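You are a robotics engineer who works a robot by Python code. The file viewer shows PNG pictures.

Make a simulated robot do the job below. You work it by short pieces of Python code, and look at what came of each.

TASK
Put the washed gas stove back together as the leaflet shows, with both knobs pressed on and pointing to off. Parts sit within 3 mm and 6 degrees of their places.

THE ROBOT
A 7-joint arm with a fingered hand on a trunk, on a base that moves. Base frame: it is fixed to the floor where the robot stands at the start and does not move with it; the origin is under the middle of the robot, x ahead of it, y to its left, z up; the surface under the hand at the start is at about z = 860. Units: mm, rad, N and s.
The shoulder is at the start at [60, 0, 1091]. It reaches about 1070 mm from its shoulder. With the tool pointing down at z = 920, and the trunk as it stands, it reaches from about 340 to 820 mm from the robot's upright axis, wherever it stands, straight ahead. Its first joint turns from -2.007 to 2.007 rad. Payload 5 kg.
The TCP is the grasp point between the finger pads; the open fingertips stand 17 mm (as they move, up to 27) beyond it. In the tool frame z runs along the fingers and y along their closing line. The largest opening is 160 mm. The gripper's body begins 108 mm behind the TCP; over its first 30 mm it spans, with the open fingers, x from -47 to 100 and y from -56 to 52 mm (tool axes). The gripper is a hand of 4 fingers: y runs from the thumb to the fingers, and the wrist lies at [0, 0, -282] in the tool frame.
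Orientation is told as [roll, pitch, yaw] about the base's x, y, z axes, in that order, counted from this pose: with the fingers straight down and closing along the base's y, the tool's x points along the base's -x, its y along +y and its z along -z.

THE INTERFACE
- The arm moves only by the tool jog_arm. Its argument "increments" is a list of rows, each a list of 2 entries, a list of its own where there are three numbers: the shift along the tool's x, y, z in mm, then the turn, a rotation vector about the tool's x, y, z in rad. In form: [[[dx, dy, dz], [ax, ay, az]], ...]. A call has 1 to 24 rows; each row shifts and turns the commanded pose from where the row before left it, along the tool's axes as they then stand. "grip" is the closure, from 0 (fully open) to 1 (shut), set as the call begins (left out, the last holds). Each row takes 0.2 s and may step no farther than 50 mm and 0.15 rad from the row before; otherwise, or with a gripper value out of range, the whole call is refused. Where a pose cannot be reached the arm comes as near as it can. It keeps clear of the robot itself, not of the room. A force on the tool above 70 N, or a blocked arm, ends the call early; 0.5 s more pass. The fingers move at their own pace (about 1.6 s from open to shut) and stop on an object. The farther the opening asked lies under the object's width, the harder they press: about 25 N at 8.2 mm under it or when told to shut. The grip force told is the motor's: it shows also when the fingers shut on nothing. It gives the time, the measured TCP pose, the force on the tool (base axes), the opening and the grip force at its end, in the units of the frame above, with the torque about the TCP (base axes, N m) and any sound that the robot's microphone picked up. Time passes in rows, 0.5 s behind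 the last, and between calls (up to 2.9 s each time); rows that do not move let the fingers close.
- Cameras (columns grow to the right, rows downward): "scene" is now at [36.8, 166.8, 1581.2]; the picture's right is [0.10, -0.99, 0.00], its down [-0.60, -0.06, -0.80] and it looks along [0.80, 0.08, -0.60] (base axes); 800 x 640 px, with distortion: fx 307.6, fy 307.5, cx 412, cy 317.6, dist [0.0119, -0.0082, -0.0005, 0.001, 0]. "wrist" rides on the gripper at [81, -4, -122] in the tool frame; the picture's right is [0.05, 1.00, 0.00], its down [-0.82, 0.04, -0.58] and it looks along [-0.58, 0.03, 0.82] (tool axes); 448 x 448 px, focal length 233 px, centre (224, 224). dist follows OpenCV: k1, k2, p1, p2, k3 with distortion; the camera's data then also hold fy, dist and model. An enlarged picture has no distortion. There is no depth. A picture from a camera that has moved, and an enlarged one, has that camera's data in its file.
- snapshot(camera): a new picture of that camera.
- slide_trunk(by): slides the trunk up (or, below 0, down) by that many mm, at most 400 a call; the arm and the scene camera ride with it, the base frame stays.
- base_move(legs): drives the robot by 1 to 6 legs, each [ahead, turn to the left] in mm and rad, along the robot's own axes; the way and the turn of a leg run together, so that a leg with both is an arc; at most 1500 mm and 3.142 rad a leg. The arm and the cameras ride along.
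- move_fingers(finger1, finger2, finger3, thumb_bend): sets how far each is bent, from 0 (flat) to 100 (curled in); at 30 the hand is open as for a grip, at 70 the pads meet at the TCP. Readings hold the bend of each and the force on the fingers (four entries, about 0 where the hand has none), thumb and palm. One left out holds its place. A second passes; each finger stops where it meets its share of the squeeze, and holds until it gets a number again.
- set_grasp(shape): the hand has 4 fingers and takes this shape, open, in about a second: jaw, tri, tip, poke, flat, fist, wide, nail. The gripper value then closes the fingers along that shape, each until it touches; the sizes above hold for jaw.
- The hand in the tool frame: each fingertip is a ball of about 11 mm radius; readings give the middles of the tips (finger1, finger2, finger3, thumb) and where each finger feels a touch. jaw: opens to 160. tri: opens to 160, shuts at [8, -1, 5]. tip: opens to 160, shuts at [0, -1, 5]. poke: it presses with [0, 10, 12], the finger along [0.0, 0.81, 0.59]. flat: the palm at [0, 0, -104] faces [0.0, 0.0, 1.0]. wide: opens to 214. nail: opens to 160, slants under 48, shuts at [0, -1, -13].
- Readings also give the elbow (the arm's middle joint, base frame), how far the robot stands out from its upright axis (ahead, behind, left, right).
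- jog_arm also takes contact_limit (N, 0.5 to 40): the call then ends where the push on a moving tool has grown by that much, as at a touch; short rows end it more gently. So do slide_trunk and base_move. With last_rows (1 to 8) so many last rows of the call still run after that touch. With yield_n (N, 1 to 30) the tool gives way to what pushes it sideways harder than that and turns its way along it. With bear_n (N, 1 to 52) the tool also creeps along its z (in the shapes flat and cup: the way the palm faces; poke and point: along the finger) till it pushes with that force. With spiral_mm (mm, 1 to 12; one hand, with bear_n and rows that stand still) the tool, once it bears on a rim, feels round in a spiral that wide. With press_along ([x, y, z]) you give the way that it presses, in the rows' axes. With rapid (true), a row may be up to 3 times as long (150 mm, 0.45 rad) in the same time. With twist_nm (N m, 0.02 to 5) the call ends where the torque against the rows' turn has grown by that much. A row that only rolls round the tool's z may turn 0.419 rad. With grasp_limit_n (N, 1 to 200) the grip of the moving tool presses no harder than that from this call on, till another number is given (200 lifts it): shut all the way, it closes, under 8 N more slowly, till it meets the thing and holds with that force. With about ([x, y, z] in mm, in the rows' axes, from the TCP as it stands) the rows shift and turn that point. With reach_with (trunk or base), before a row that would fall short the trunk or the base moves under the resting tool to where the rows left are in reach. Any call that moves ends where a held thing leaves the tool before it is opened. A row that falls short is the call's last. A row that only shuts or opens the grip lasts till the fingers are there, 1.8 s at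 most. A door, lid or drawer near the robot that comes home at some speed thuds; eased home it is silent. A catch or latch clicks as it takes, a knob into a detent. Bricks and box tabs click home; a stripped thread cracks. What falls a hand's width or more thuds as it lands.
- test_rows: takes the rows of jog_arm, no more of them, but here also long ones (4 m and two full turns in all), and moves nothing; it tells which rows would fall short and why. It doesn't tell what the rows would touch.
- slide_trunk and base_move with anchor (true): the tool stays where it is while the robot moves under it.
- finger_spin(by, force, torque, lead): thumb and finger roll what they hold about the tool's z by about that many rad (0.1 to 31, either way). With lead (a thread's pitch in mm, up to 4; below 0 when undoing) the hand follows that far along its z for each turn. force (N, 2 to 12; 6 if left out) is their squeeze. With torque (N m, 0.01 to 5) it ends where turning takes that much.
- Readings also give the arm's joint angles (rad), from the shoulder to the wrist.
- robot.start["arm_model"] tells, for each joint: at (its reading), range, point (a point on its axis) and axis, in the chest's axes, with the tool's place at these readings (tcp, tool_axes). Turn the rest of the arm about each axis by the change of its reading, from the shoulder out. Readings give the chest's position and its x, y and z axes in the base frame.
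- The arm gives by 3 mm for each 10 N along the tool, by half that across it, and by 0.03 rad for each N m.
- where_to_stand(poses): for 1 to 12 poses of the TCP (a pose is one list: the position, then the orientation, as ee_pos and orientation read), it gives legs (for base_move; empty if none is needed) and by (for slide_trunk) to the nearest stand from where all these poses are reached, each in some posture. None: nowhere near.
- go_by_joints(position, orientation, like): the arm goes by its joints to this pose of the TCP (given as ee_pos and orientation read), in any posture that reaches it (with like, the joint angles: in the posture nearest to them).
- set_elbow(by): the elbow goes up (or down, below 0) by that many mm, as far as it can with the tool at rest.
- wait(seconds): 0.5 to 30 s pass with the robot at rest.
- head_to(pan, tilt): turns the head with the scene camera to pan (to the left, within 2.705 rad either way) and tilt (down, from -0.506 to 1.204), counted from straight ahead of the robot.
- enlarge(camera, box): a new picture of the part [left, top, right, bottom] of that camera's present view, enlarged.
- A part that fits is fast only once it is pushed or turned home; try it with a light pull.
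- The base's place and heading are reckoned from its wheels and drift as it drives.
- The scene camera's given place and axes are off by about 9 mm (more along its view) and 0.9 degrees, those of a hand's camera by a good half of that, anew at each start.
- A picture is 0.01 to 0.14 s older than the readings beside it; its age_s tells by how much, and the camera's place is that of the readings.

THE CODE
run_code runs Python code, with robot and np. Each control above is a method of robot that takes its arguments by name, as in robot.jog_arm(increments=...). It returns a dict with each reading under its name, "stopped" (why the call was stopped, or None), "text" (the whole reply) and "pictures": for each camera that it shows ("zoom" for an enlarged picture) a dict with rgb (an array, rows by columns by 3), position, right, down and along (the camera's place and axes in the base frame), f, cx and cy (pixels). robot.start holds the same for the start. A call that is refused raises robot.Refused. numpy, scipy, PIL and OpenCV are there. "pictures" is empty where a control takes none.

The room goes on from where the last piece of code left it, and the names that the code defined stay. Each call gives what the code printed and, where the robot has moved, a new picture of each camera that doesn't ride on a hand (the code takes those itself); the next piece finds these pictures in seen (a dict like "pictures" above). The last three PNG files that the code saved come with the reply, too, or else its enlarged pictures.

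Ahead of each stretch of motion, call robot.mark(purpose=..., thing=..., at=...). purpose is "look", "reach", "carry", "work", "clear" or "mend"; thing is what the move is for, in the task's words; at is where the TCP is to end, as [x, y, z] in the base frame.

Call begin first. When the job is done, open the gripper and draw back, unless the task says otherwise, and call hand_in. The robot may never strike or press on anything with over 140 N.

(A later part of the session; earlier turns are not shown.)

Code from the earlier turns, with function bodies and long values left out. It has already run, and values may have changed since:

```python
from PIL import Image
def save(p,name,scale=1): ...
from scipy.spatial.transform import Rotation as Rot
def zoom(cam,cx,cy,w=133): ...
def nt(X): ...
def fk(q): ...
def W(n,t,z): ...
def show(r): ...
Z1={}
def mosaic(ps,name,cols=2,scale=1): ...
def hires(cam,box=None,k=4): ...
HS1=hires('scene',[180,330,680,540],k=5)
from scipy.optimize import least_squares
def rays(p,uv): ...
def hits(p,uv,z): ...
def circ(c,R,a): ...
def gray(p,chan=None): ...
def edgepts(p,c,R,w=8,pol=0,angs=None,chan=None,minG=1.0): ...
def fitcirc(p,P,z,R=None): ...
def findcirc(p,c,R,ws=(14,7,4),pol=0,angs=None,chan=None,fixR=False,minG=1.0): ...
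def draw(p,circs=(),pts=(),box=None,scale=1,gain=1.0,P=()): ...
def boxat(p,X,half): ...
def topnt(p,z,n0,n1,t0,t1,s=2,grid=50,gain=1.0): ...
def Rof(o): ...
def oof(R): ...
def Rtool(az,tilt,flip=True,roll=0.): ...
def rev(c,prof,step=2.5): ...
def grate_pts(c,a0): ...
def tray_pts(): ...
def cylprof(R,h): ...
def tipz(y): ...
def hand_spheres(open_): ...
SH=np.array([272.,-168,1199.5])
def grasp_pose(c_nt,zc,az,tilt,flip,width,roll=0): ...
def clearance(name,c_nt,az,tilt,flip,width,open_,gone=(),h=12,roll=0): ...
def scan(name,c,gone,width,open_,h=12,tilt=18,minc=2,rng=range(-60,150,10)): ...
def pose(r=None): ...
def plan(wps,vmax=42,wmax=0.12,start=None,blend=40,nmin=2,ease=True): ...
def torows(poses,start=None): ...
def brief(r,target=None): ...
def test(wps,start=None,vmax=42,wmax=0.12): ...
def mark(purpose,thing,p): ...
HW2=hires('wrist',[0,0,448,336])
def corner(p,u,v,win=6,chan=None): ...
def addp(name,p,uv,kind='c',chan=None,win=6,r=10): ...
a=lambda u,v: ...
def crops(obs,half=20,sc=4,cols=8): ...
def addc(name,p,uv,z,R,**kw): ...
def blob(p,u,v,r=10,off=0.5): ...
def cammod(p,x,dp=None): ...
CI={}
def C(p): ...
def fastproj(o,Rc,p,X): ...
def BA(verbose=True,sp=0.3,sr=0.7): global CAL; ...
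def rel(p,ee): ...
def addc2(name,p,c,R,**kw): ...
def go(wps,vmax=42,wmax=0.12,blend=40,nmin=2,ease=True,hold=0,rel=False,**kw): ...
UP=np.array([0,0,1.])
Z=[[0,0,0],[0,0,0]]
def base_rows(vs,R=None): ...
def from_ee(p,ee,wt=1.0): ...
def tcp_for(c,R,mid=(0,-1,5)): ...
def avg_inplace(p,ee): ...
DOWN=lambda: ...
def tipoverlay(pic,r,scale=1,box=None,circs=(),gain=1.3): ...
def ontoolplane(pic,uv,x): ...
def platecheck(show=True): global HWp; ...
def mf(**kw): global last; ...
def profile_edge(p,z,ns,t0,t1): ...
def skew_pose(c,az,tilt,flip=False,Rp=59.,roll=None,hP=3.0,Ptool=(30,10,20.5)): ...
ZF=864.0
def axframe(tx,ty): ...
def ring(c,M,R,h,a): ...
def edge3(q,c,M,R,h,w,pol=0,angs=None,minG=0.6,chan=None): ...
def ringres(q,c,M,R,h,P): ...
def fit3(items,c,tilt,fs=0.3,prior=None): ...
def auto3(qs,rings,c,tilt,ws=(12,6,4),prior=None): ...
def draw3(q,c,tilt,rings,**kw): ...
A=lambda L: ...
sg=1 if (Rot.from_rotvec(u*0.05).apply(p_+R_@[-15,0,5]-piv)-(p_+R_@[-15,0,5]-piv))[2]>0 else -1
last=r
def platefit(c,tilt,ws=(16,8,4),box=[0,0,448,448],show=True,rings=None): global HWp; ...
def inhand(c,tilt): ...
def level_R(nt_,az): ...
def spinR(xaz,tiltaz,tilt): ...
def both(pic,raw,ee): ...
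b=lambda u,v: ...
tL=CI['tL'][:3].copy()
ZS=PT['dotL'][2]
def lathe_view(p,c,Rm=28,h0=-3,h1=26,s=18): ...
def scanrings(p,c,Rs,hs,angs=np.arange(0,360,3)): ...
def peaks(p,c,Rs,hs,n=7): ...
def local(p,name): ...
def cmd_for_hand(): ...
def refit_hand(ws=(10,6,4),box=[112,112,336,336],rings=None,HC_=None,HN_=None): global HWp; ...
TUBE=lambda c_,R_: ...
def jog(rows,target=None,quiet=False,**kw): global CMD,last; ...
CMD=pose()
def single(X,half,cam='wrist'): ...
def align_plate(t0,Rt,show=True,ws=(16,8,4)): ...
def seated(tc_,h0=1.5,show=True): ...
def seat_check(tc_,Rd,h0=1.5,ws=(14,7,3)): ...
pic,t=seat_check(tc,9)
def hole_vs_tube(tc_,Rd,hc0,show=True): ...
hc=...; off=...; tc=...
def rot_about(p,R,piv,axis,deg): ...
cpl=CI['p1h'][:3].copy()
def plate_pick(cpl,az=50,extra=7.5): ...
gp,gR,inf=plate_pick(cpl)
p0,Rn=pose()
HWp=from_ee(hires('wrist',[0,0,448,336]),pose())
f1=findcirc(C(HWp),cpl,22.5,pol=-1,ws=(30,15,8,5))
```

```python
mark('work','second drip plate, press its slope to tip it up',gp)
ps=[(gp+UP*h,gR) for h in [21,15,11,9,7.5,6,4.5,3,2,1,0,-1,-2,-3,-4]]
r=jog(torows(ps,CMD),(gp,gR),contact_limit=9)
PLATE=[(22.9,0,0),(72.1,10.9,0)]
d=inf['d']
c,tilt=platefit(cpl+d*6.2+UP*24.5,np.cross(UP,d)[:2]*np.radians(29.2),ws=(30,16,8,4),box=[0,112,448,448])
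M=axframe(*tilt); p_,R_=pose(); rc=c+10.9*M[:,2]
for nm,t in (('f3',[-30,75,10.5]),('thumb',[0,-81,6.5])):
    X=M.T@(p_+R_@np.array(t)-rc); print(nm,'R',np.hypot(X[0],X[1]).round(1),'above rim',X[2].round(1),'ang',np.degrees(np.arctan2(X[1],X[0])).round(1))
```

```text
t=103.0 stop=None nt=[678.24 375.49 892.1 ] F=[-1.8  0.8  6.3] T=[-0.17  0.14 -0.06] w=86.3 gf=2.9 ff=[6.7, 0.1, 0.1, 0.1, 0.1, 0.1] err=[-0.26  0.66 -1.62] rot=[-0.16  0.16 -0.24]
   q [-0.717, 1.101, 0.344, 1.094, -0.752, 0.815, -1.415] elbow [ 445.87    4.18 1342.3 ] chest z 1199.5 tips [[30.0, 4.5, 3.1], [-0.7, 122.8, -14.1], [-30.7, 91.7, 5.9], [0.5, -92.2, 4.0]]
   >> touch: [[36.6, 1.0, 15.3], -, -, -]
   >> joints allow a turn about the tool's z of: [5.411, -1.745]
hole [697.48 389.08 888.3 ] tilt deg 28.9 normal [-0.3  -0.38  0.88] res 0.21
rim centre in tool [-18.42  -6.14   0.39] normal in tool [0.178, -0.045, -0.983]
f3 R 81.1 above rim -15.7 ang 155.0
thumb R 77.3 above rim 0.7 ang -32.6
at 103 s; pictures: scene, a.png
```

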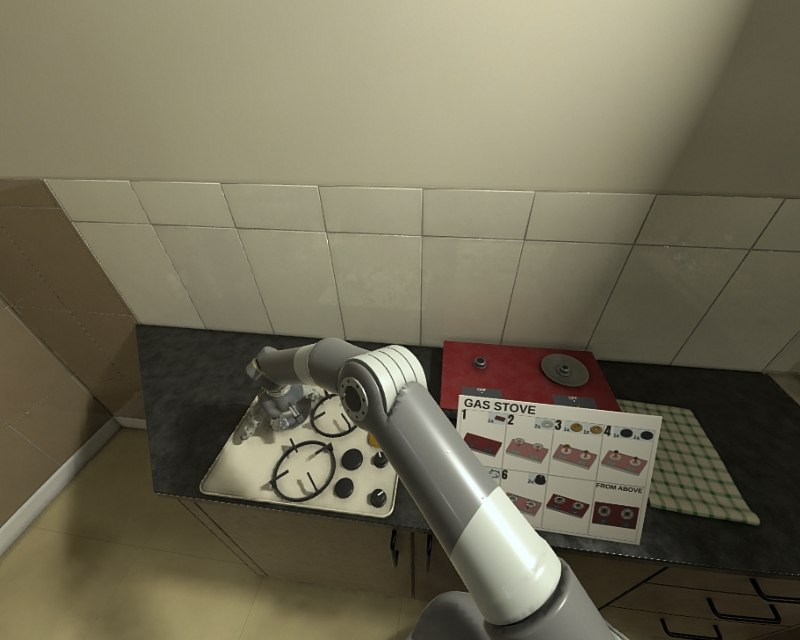

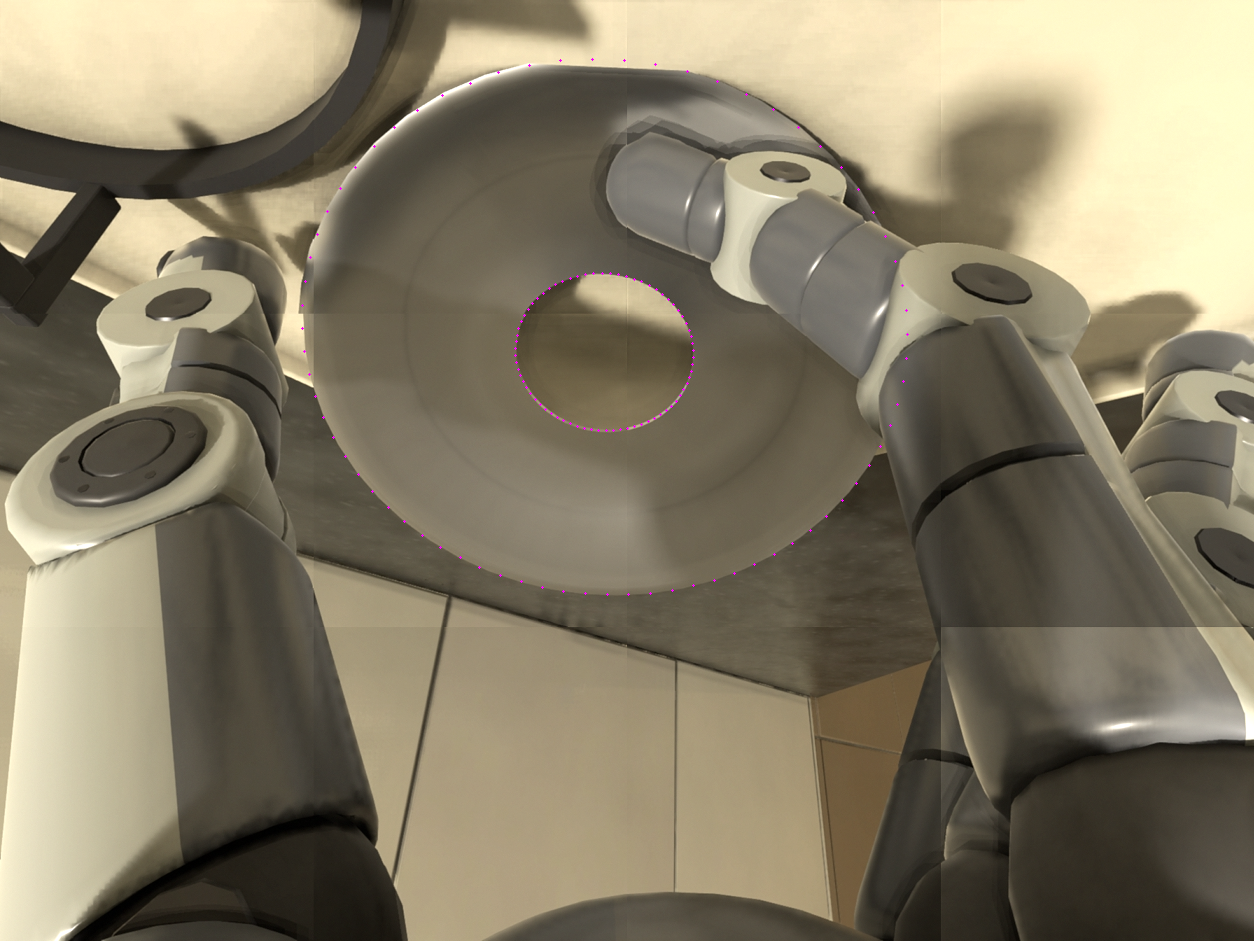

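```python
def rock_solve(c,tilt,piv_t,want=(-8.5,-6.0)):
    M=axframe(*tilt); p_,R_=pose(); rc=c+10.9*M[:,2]; piv=p_+R_@np.array(piv_t)
    def ev(v):
        Q=Rot.from_rotvec(v).as_matrix(); p2,R2=piv+Q@(p_-piv),Q@R_
        X=[M.T@(p2+R2@np.array(t)-rc) for t in ([-30,75,10.5],[0,-81,6.5])]
        return p2,R2,X
    f=lambda v:(lambda X:[X[0][2]-want[0],X[1][2]-want[1],np.hypot(*X[1][:2])-np.hypot(*X[0][:2])-2.0])(ev(v)[2])
    v=least_squares(f,np.zeros(3)).x; p2,R2,X=ev(v); print('turn deg',np.degrees(v),X,'floor',[round((p2+R2@np.array(t))[2]-ZF,1) for t in ([-30,75,10.5],[0,-81,6.5])])
    return [ev(v*k)[:2] for k in (0.2,0.5,0.8,1.0)]
ps=rock_solve(c,tilt,last['touch'][0])
mark('reach','second drip plate, pinch the raised rim',ps[-1][0])
r=jog(torows(ps,pose()),ps[-1])
c,tilt=platefit(c,tilt,ws=(16,8,4),box=[0,112,448,448])
M=axframe(*tilt); p_,R_=pose(); rc=c+10.9*M[:,2]; ok=True
for nm,t in (('f3',[-30,75,10.5]),('thumb',[0,-81,6.5])):
    X=M.T@(p_+R_@np.array(t)-rc); print(nm,'R',np.hypot(X[0],X[1]).round(1),'above rim',X[2].round(1),'ang',np.degrees(np.arctan2(X[1],X[0])).round(1)); ok&=-13<X[2]<-3.5
if ok:
    r=mf(finger3=55,thumb_bend=55)
    c,tilt=platefit(c,tilt,ws=(16,8,4),box=[0,112,448,448])
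```

```text
turn deg [ 2.57  5.29 -0.31] [array([-69.3 ,  37.09,  -8.5 ]), array([ 65.76, -46.6 ,  -6.  ])] floor [np.float64(33.4), np.float64(16.7)]
t=104.5 stop=None nt=[679.41 373.53 894.2 ] F=[-1.3  0.3  7.3] T=[-0.18  0.15 -0.03] w=88.2 gf=3.5 ff=[7.9, 0.0, 0.0, 0.0, 0.0, 0.0] err=[-0.79  0.14  1.91] rot=[0.12 0.13 0.32]
   q [-0.627, 1.105, 0.428, 1.124, -0.691, 0.766, -1.47] elbow [ 466.51  -19.49 1342.8 ] chest z 1199.5 tips [[29.6, 5.8, 4.9], [-0.7, 122.8, -14.1], [-30.7, 91.7, 5.9], [0.5, -92.2, 4.0]]
   >> touch: [[37.4, 2.9, 17.0], -, -, -]
   >> joints allow a turn about the tool's z of: [5.411, -1.745]
hole [695.96 389.36 891.14] tilt deg 30.6 normal [-0.34 -0.38  0.86] res 0.12
rim centre in tool [-18.41  -1.73  -0.36] normal in tool [0.194, 0.07, -0.978]
f3 R 78.0 above rim -7.5 ang 151.6
thumb R 81.2 above rim -8.7 ang -35.4
t=105.8 stop=None nt=[682.02 370.59 894.6 ] F=[ 2.5 -1.3  8.2] T=[-0.3   0.    0.11] w=75.3 gf=18.0 ff=[8.9, 0.0, 10.6, 0.0, 16.9, 0.0]
   q [-0.627, 1.105, 0.424, 1.121, -0.695, 0.771, -1.475] elbow [ 467.98  -14.59 1342.  ] chest z 1197.9 tips [[29.8, 5.4, 5.0], [-0.7, 122.8, -14.1], [-29.6, 76.9, 10.6], [0.7, -80.3, 8.0]]
   >> mean force: [1.03, -0.43, 6.93]
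   >> touch: [[37.5, 1.9, 17.2], -, [-30.3, 68.8, 4.4], [-0.6, -69.0, 0.7]]
   bend [72.0, 3.0, 36.0, 34.0]
hole [697.12 388.27 889.88] tilt deg 29.0 normal [-0.32 -0.37  0.87] res 0.15
rim centre in tool [-18.55   0.35   1.39] normal in tool [0.17, 0.059, -0.984]
at 106 s; pictures: scene, a.png
```

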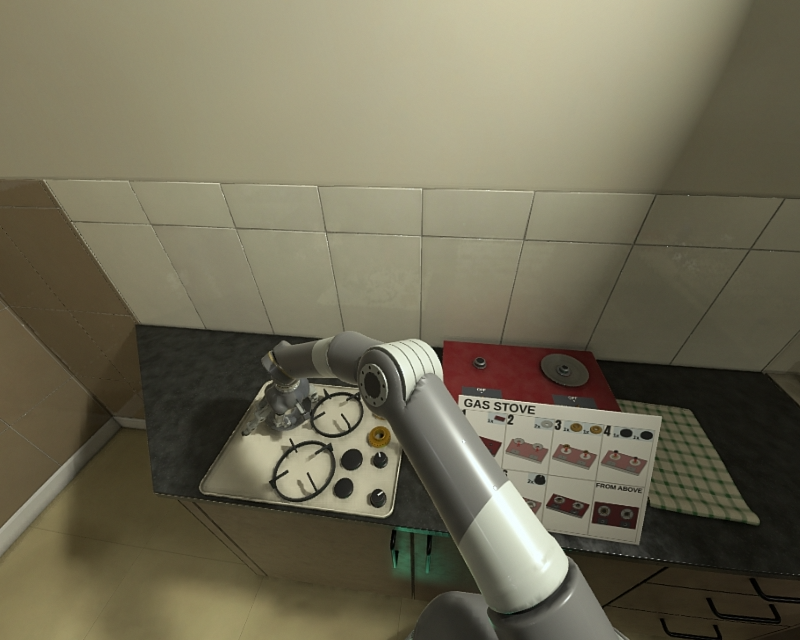

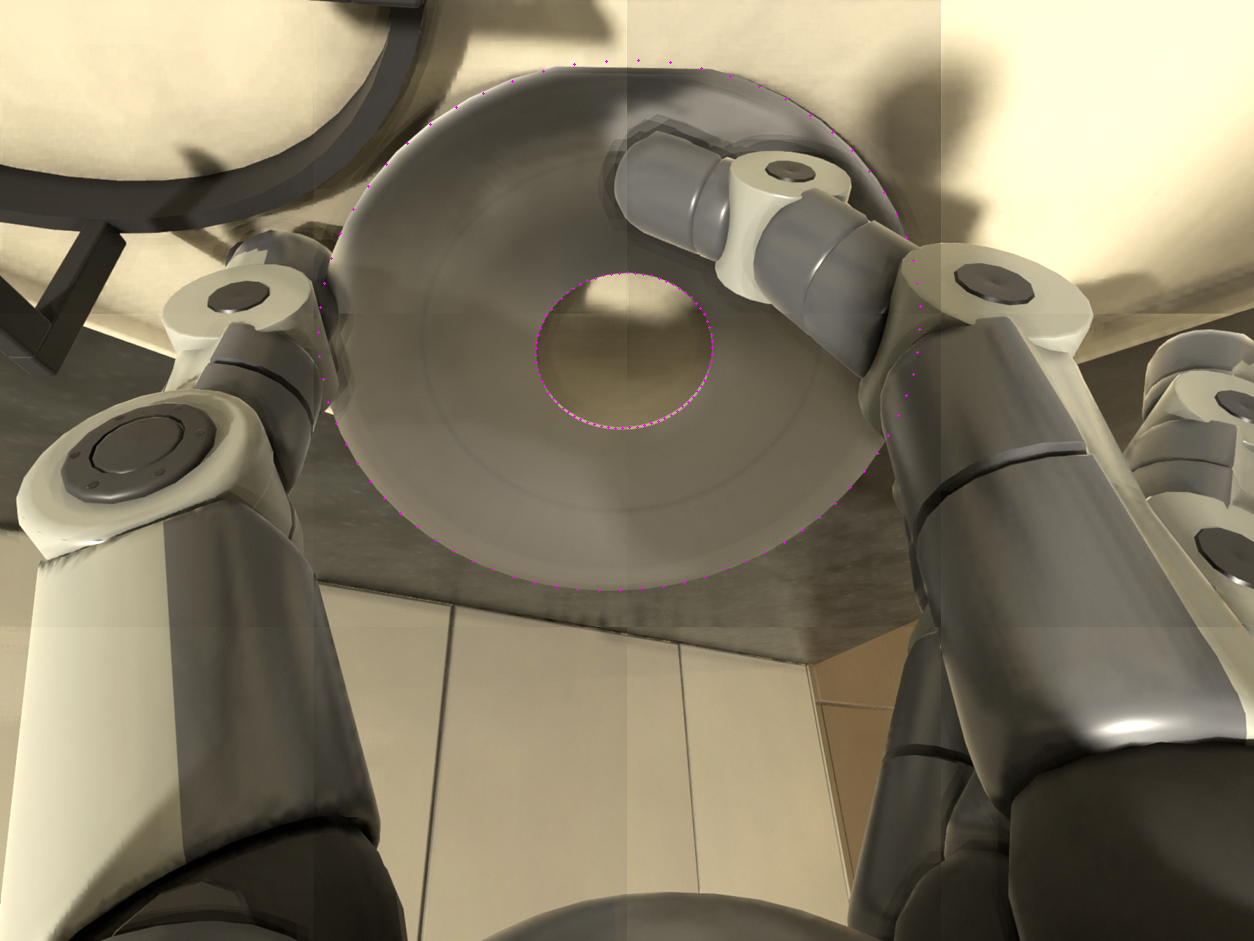

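```python
HC,HN=inhand(c,tilt); Rp=level_R(HN,40); pp=np.array([tL[0],tL[1],ZS])-Rp@HC
mark('carry','second drip plate to the left burner',pp+UP*8)
p0,Rn=pose()
r=jog(base_rows([UP*3,UP*5,UP*8,UP*12,UP*16,UP*12,UP*6]))
assert last['finger forces'][2]>3 and not last['stopped']
c,tilt,res=refit_hand(ws=(16,8,4),box=[0,112,448,448]); HC,HN=inhand(c,tilt); print(HC,HN,np.median(np.abs(res)))
Rp=level_R(HN,40); pp=np.array([tL[0],tL[1],ZS])-Rp@HC
wps=[(W(715,320,1015),spinR(195,48,17)),(W(835,40,1040),spinR(110,40,13)),(pp+UP*85,Rp)]
print(len(plan(wps,44,0.14,start=CMD,blend=100)))
```

```text
t=107.7 stop=None nt=[681.07 373.1  952.3 ] F=[ 0.4 -0.8 -1.1] T=[ 0.   -0.01  0.  ] w=76.8 gf=11.0 ff=[0.1, 0.0, 11.0, 0.0, 11.0, 0.0]
   q [-0.614, 1.016, 0.445, 1.14, -0.686, 0.846, -1.508] elbow [ 453.36  -28.22 1371.3 ] chest z 1199.1 tips [[29.8, 8.8, 4.2], [-0.7, 122.8, -14.1], [-29.5, 78.6, 10.0], [0.0, -77.9, 8.1]]
   >> touch: [-, -, [-29.6, 71.3, 3.2], [-0.7, -67.1, -0.2]]
   >> joints allow a turn about the tool's z of: [5.411, -1.571]
[-20.41   1.56  12.28] [ 0.17  0.06 -0.98] 0.18486399870626258
26
at 108 s; pictures: scene, 507_zoom.png, 508_zoom.png, 509_zoom.png
```

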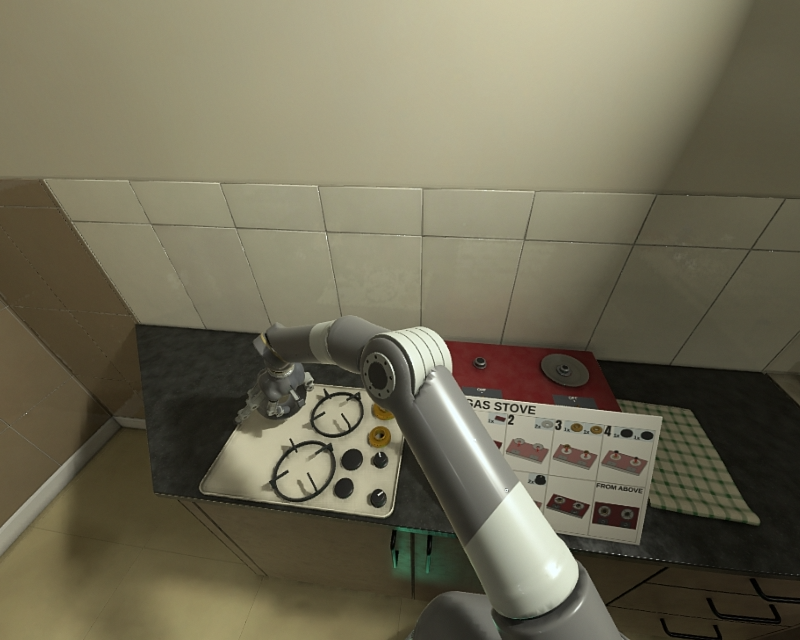

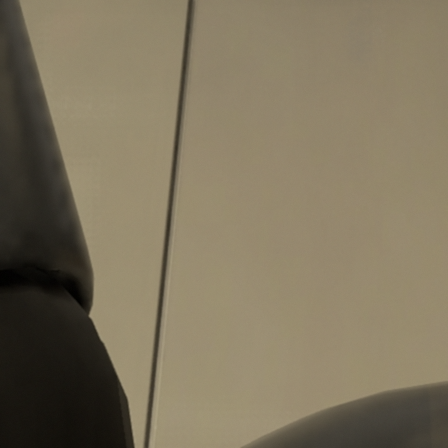

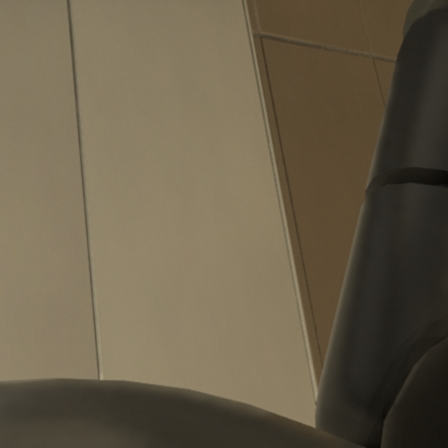

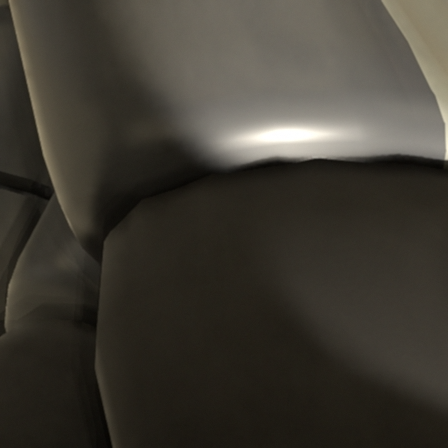

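```python
r=go([(W(715,320,1015),spinR(195,48,17)),(W(835,40,1035),spinR(110,40,13)),(W(895,-110,1025),spinR(66,35,11))],44,0.14,blend=100)
r=go([(pp+UP*62,Rp),(pp+UP*24,Rp)],30,0.1,blend=50)
p_,R_=pose(); off,hc,tc=hole_vs_tube(tL,13,p_+R_@HC); print(R_.T@(hc-p_))
```

```text
t=112.6 stop=None nt=[ 895.08 -111.67 1021.4 ] F=[ 0.1 -0.1 -0.2] T=[0.02 0.   0.02] w=76.9 gf=10.8 ff=[0.0, 0.0, 10.9, 0.0, 10.9, 0.0] err=[ 0.08 -1.67 -3.6 ] rot=[ 0.16  0.15 -0.12]
   q [-0.195, 0.784, -0.112, 1.271, -0.084, 1.082, 0.178] elbow [ 485.38 -188.22 1444.5 ] chest z 1199.1 tips [[29.8, 8.8, 4.2], [-0.7, 122.8, -14.1], [-30.7, 77.4, 10.0], [0.0, -77.9, 8.1]]
   >> touch: [-, -, [-30.0, 71.2, 4.1], [-1.0, -67.1, 0.6]]
   >> joints allow a turn about the tool's z of: [3.665, -3.665]
t=114.7 stop=None nt=[ 933.18 -188.76  969.4 ] F=[-0.1  0.5 -1.3] T=[ 0.01 -0.01 -0.03] w=76.9 gf=11.1 ff=[0.0, 0.1, 10.8, 0.0, 10.8, 0.1] err=[-2.   -0.8   1.18] rot=[ 0.16 -0.26  0.12]
   q [-0.154, 0.923, -0.222, 1.169, 0.012, 1.049, 0.503] elbow [ 523.01 -197.67 1403.1 ] chest z 1199.1 tips [[29.8, 8.8, 4.2], [-0.7, 122.8, -14.1], [-30.7, 77.4, 10.0], [0.0, -77.9, 8.1]]
   >> touch: [-, -, [-29.4, 70.6, 4.1], [-1.1, -66.3, 1.1]]
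   >> joints allow a turn about the tool's z of: [3.142, -4.014]
hole [ 920.36 -202.76  952.7 ] 0.05 90 above stove 24.0 | tube [ 922.15 -202.63  947.82] 12.87 | offset [1.79 0.12] tool [1.42 1.04]
[-21.48   1.6   13.23]
at 115 s; pictures: scene, a.png
```

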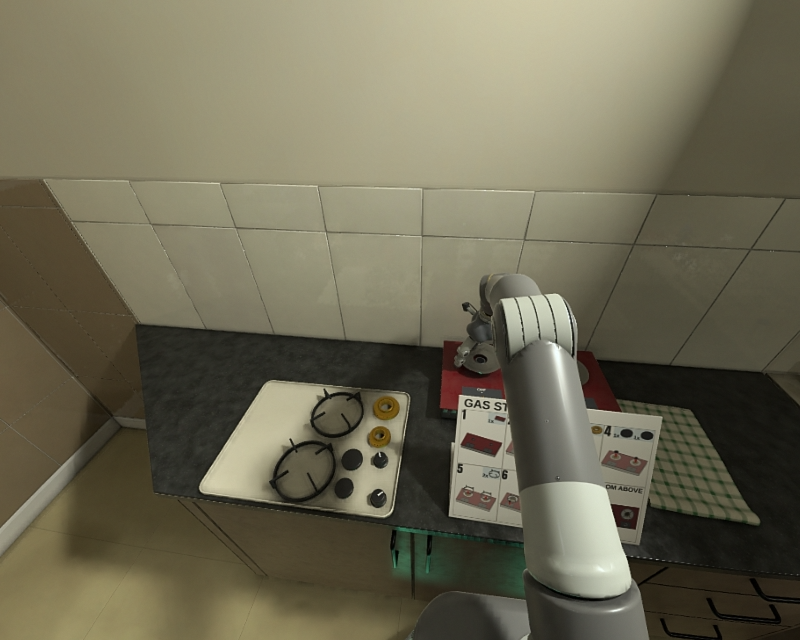

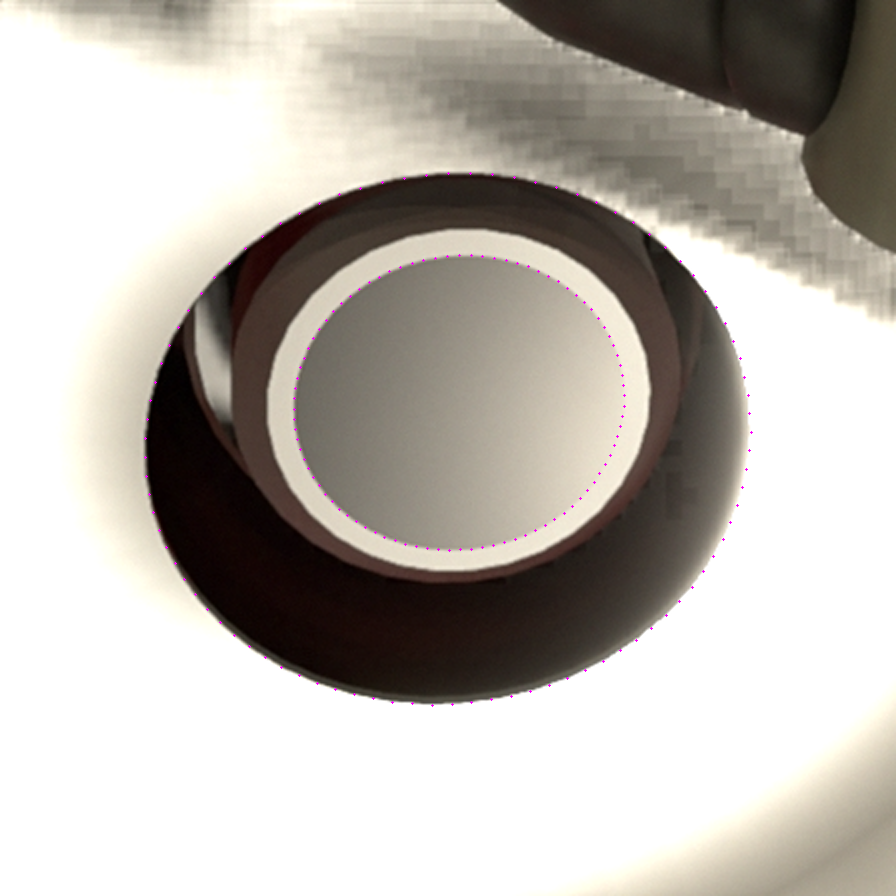

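```python
r=jog(base_rows([off*0.6-UP*2,off*0.4-UP*4,-UP*4,-UP*2,-UP*1,-UP*1,-UP*0.7])+[Z],contact_limit=2.5,grasp_limit_n=9)
r=mf(finger3=30,thumb_bend=30)
p_,R_=pose(); off,hc,tc=hole_vs_tube(tc,13,p_+R_@(HC+[-1,1,3])); print(R_.T@(hc-p_))
```

```text
t=116.4 stop=None nt=[ 935.63 -188.53  955.7 ] F=[-0.1  0.  -1.5] T=[ 0.01 -0.04 -0.04] w=77.2 gf=9.4 ff=[0.0, 0.1, 9.5, 0.0, 9.5, 0.1]
   q [-0.148, 0.955, -0.218, 1.148, 0.016, 1.047, 0.504] elbow [ 525.35 -199.11 1392.2 ] chest z 1199.1 tips [[29.8, 8.8, 4.2], [-0.7, 122.8, -14.1], [-29.3, 78.5, 10.4], [0.0, -77.9, 8.1]]
   >> touch: [-, -, [-30.0, 71.4, 4.8], [-0.6, -67.3, 1.2]]
   >> joints allow a turn about the tool's z of: [3.142, -4.014]
t=117.7 stop=None nt=[ 935.55 -188.18  955.9 ] F=[-0.5 -0.2  0.1] T=[-0.01 -0.03 -0.03] w=76.4 gf=1.2 ff=[0.0, 0.0, 0.7, 0.1, 1.0, 0.0]
   q [-0.15, 0.955, -0.218, 1.148, 0.014, 1.047, 0.504] elbow [ 525.35 -199.11 1392.2 ] chest z 1199.1 tips [[29.8, 8.8, 4.2], [-0.7, 122.8, -14.1], [-29.3, 78.5, 10.4], [0.1, -78.2, 8.8]]
   >> mean force: [-0.05, 0.22, -0.51]
   >> touch: [-, -, [-31.0, 71.0, 17.6], [-0.7, -64.8, 6.0]]
   bend [71.0, 3.0, 35.0, 34.0]
hole [ 921.72 -203.84  931.47] 0.24 88 above stove 2.7 | tube [ 921.71 -202.35  947.82] 12.98 | offset [-0.01  1.5 ] tool [ 0.94 -1.16]
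[-24.54   1.93  20.68]
at 118 s; pictures: scene, a.png
```

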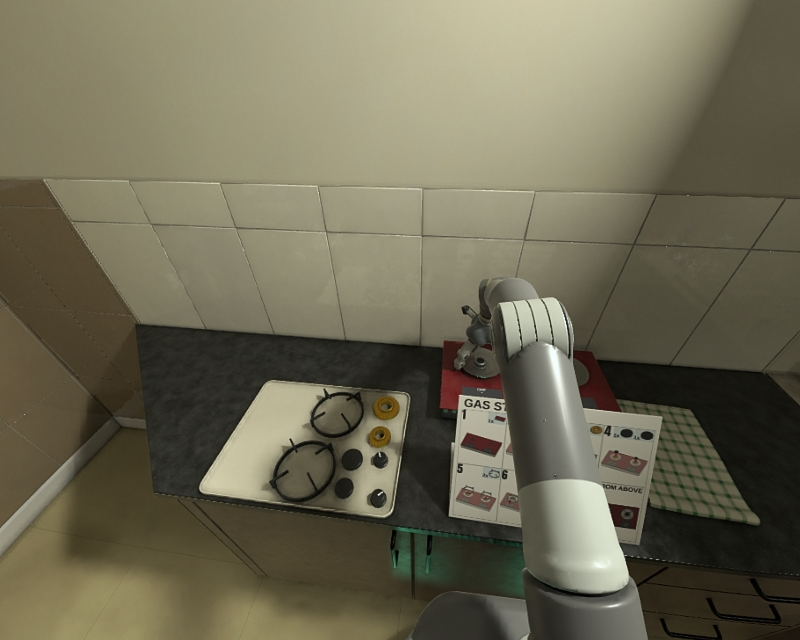

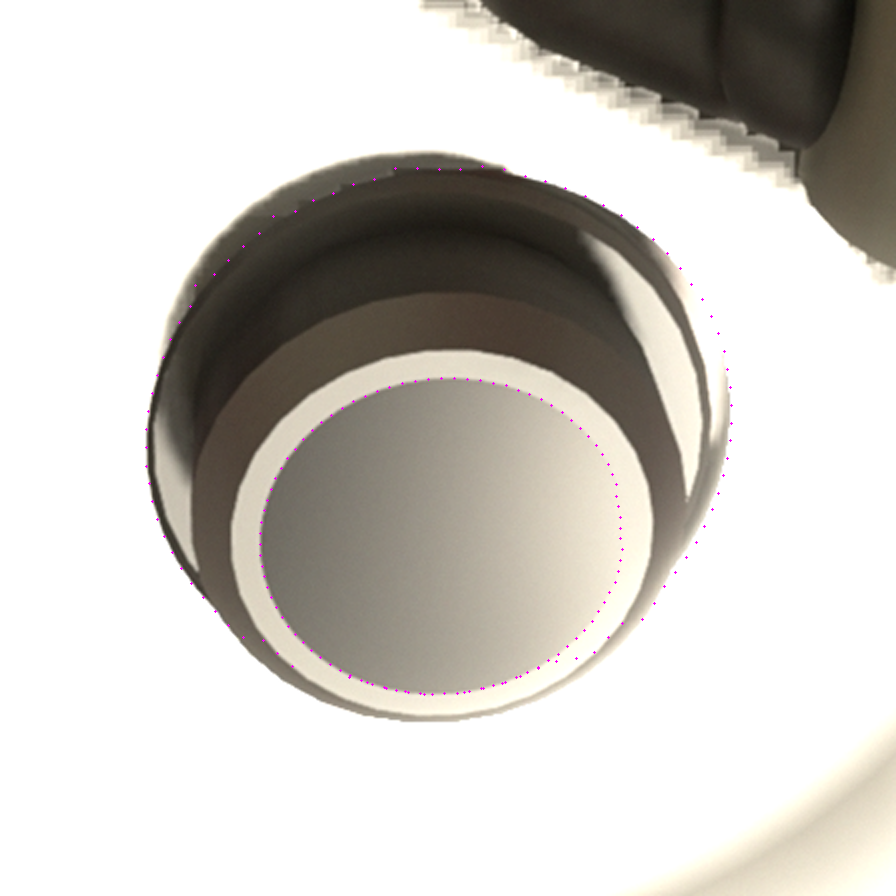

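```python
mark('clear','second drip plate on the left burner',pose()[0]+UP*60)
r=mf(thumb_bend=20)
c,tilt=platefit(tc*[1,1,0]+UP*(ZS+1.5),np.zeros(2),ws=(14,8,4),box=[0,112,448,448],show=False); print('above stove',c[2]-ZS)
Image.fromarray(draw3(C(HWp),c,tilt,PLATE,scale=0.7,gain=1.0)).save('b.png')
pic,t=seat_check(tc,13)
save(zoom('scene',478,362,60),'c.png')
```

```text
t=119.0 stop=None nt=[ 935.57 -188.4   955.8 ] F=[-0.6  1.   0.6] T=[-0.01  0.03 -0.01] w=77.7 gf=0.1 ff=[0.0, 0.0, 0.0, 0.0, 0.6, 0.0]
   q [-0.148, 0.955, -0.218, 1.147, 0.016, 1.049, 0.503] elbow [ 525.35 -199.11 1392.2 ] chest z 1199.1 tips [[29.8, 8.8, 4.2], [-0.7, 122.8, -14.1], [-29.7, 86.7, 9.9], [-0.5, -78.8, 10.2]]
   >> mean force: [-0.78, 0.35, 0.62]
   >> touch: [-, -, -, [-0.4, -66.0, 5.9]]
   bend [71.0, 3.0, 30.0, 31.0]
hole [ 921.78 -202.76  929.35] tilt deg 0.6 normal [-0.01 -0.    1.  ] res 0.21
rim centre in tool [-22.24   1.45  12.06] normal in tool [0.16, 0.054, -0.986]
above stove 0.6347473121454641
at 119 s; pictures: scene, b.png, a.png, c.png
```

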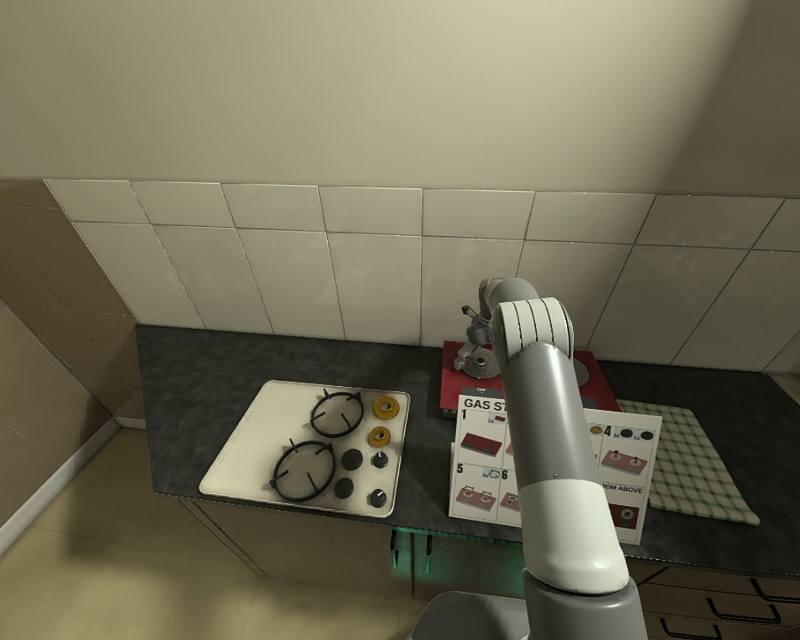

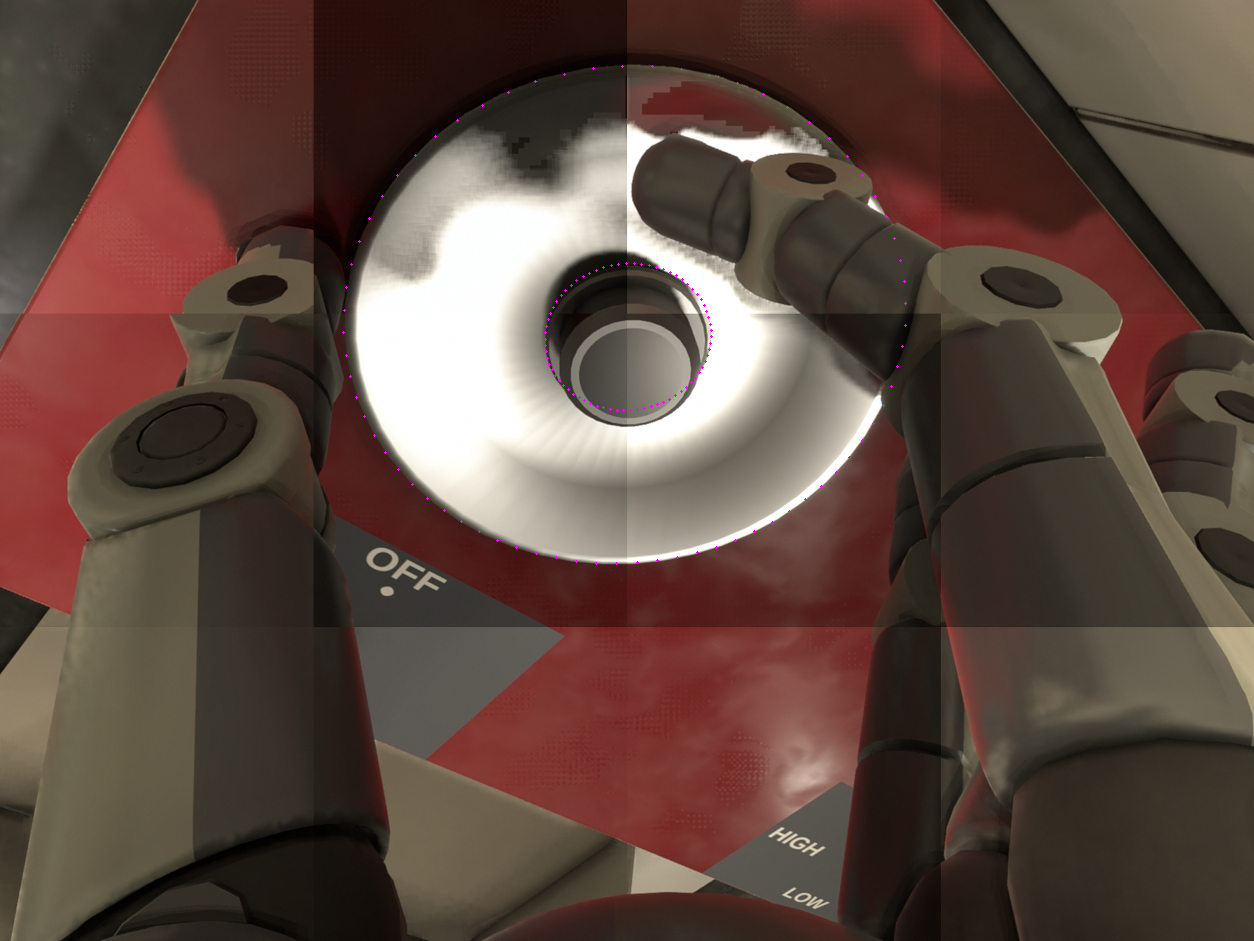

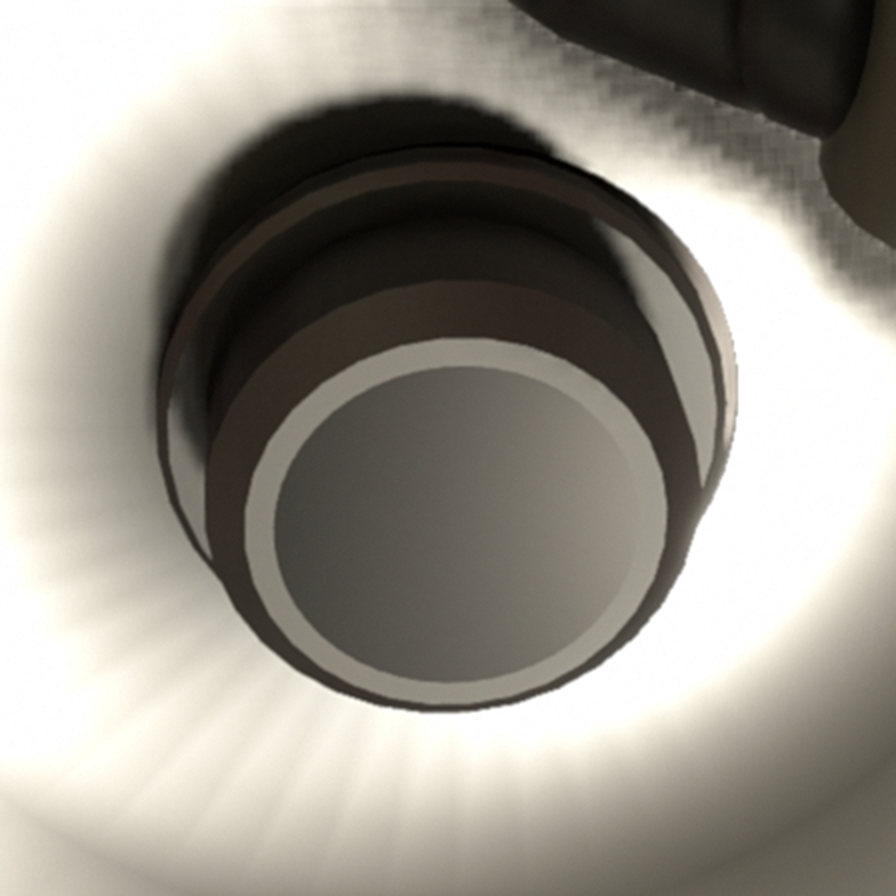

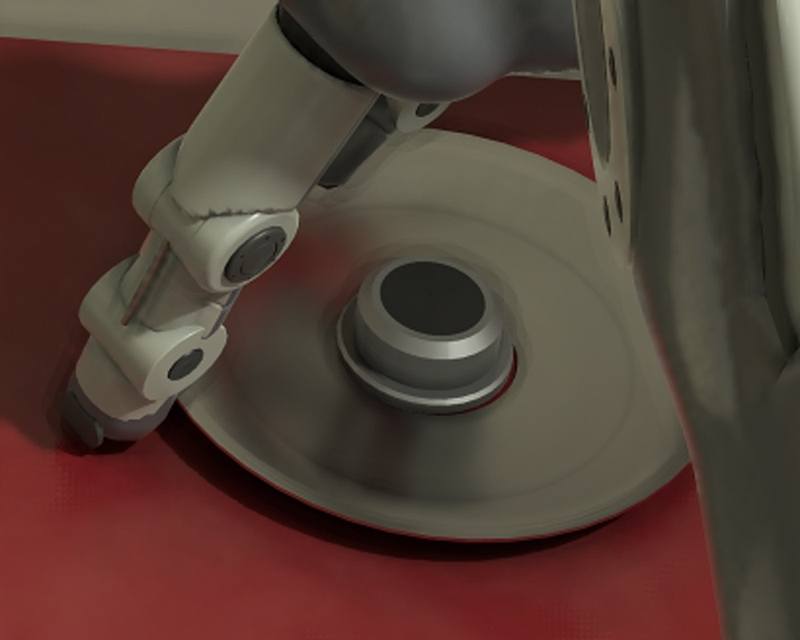

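```python
print({k:(v['rgb'].shape if isinstance(v,dict) else type(v)) for k,v in Z1.items()}, HW2['rgb'].shape, HS1['rgb'].shape)
Image.fromarray(topnt(C(HW2),ZF+10,430,830,-10,400,s=2.2,gain=1.2)).save('a.png')
save(Z1['b'],'b.png',1.5)
save(Z1['k'],'c.png',1.5)
```

```text
{'p1': (640, 800, 3), 'p2': (640, 800, 3), 'g1': (640, 800, 3), 'g2': (640, 800, 3), 'b': (640, 800, 3), 'k': (640, 800, 3), 'sl': (640, 800, 3), 'sr': (640, 800, 3), 'l1': (640, 800, 3), 'l2': (640, 800, 3), 'l3': (640, 800, 3), 'l4': (640, 800, 3), 'wl': (448, 448, 3), 'wr': (448, 448, 3), 'wbl': (448, 448, 3), 'wbr': (448, 448, 3), 'wleaf1': (448, 448, 3), 'wcl': (448, 448, 3), 'wcr': (448, 448, 3)} (1344, 1792, 3) (1280, 3200, 3)
at 119 s; pictures: a.png, b.png, c.png
```

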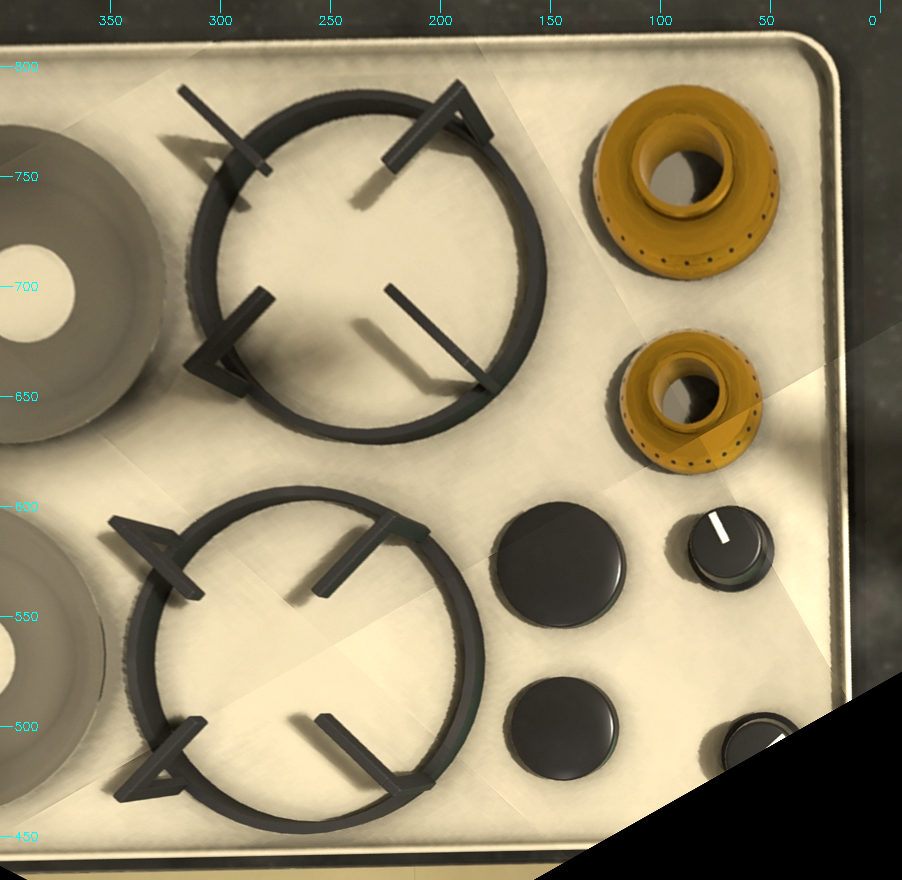

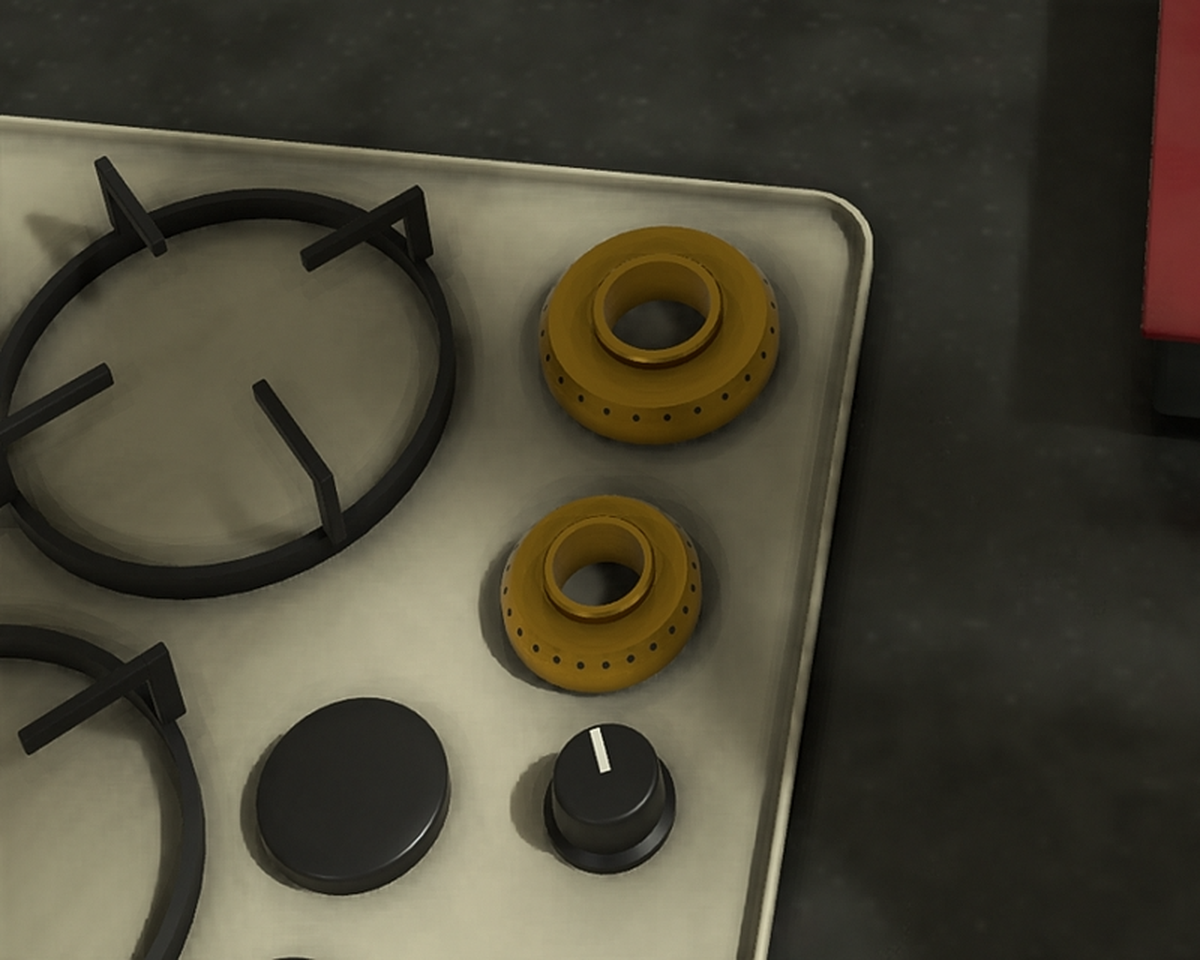

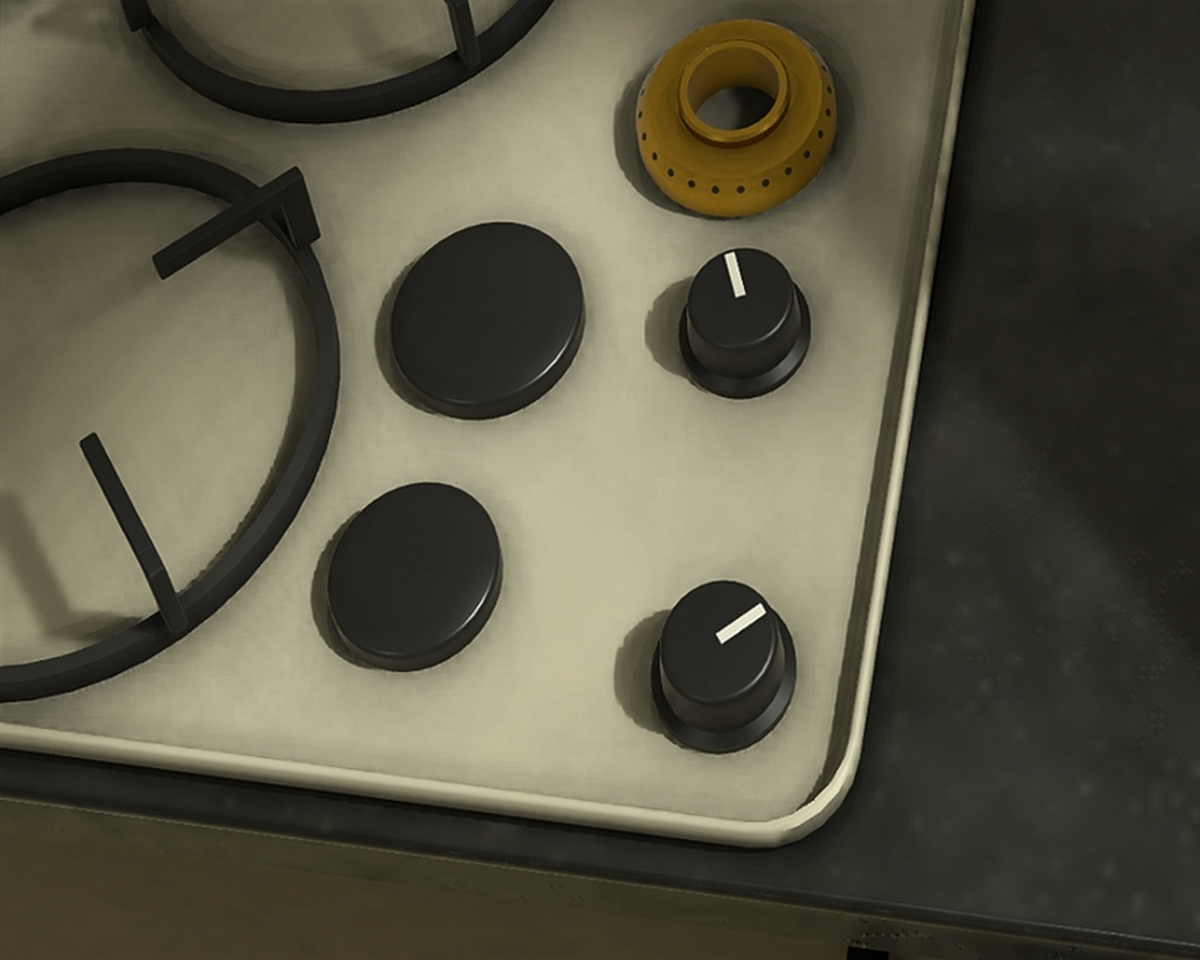

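```python
mosaic([Z1['l1'],Z1['l2'],Z1['l3'],Z1['l4']],'a.png',2,1)
sn=robot.snapshot(camera='scene')['pictures']['scene']; save(sn,'b.png',1.5)
mosaic([Z1['wl'],Z1['wr'],Z1['wbl'],Z1['wbr']],'c.png',2,1.2)
```

```text
at 119 s; pictures: a.png, b.png, c.png
```

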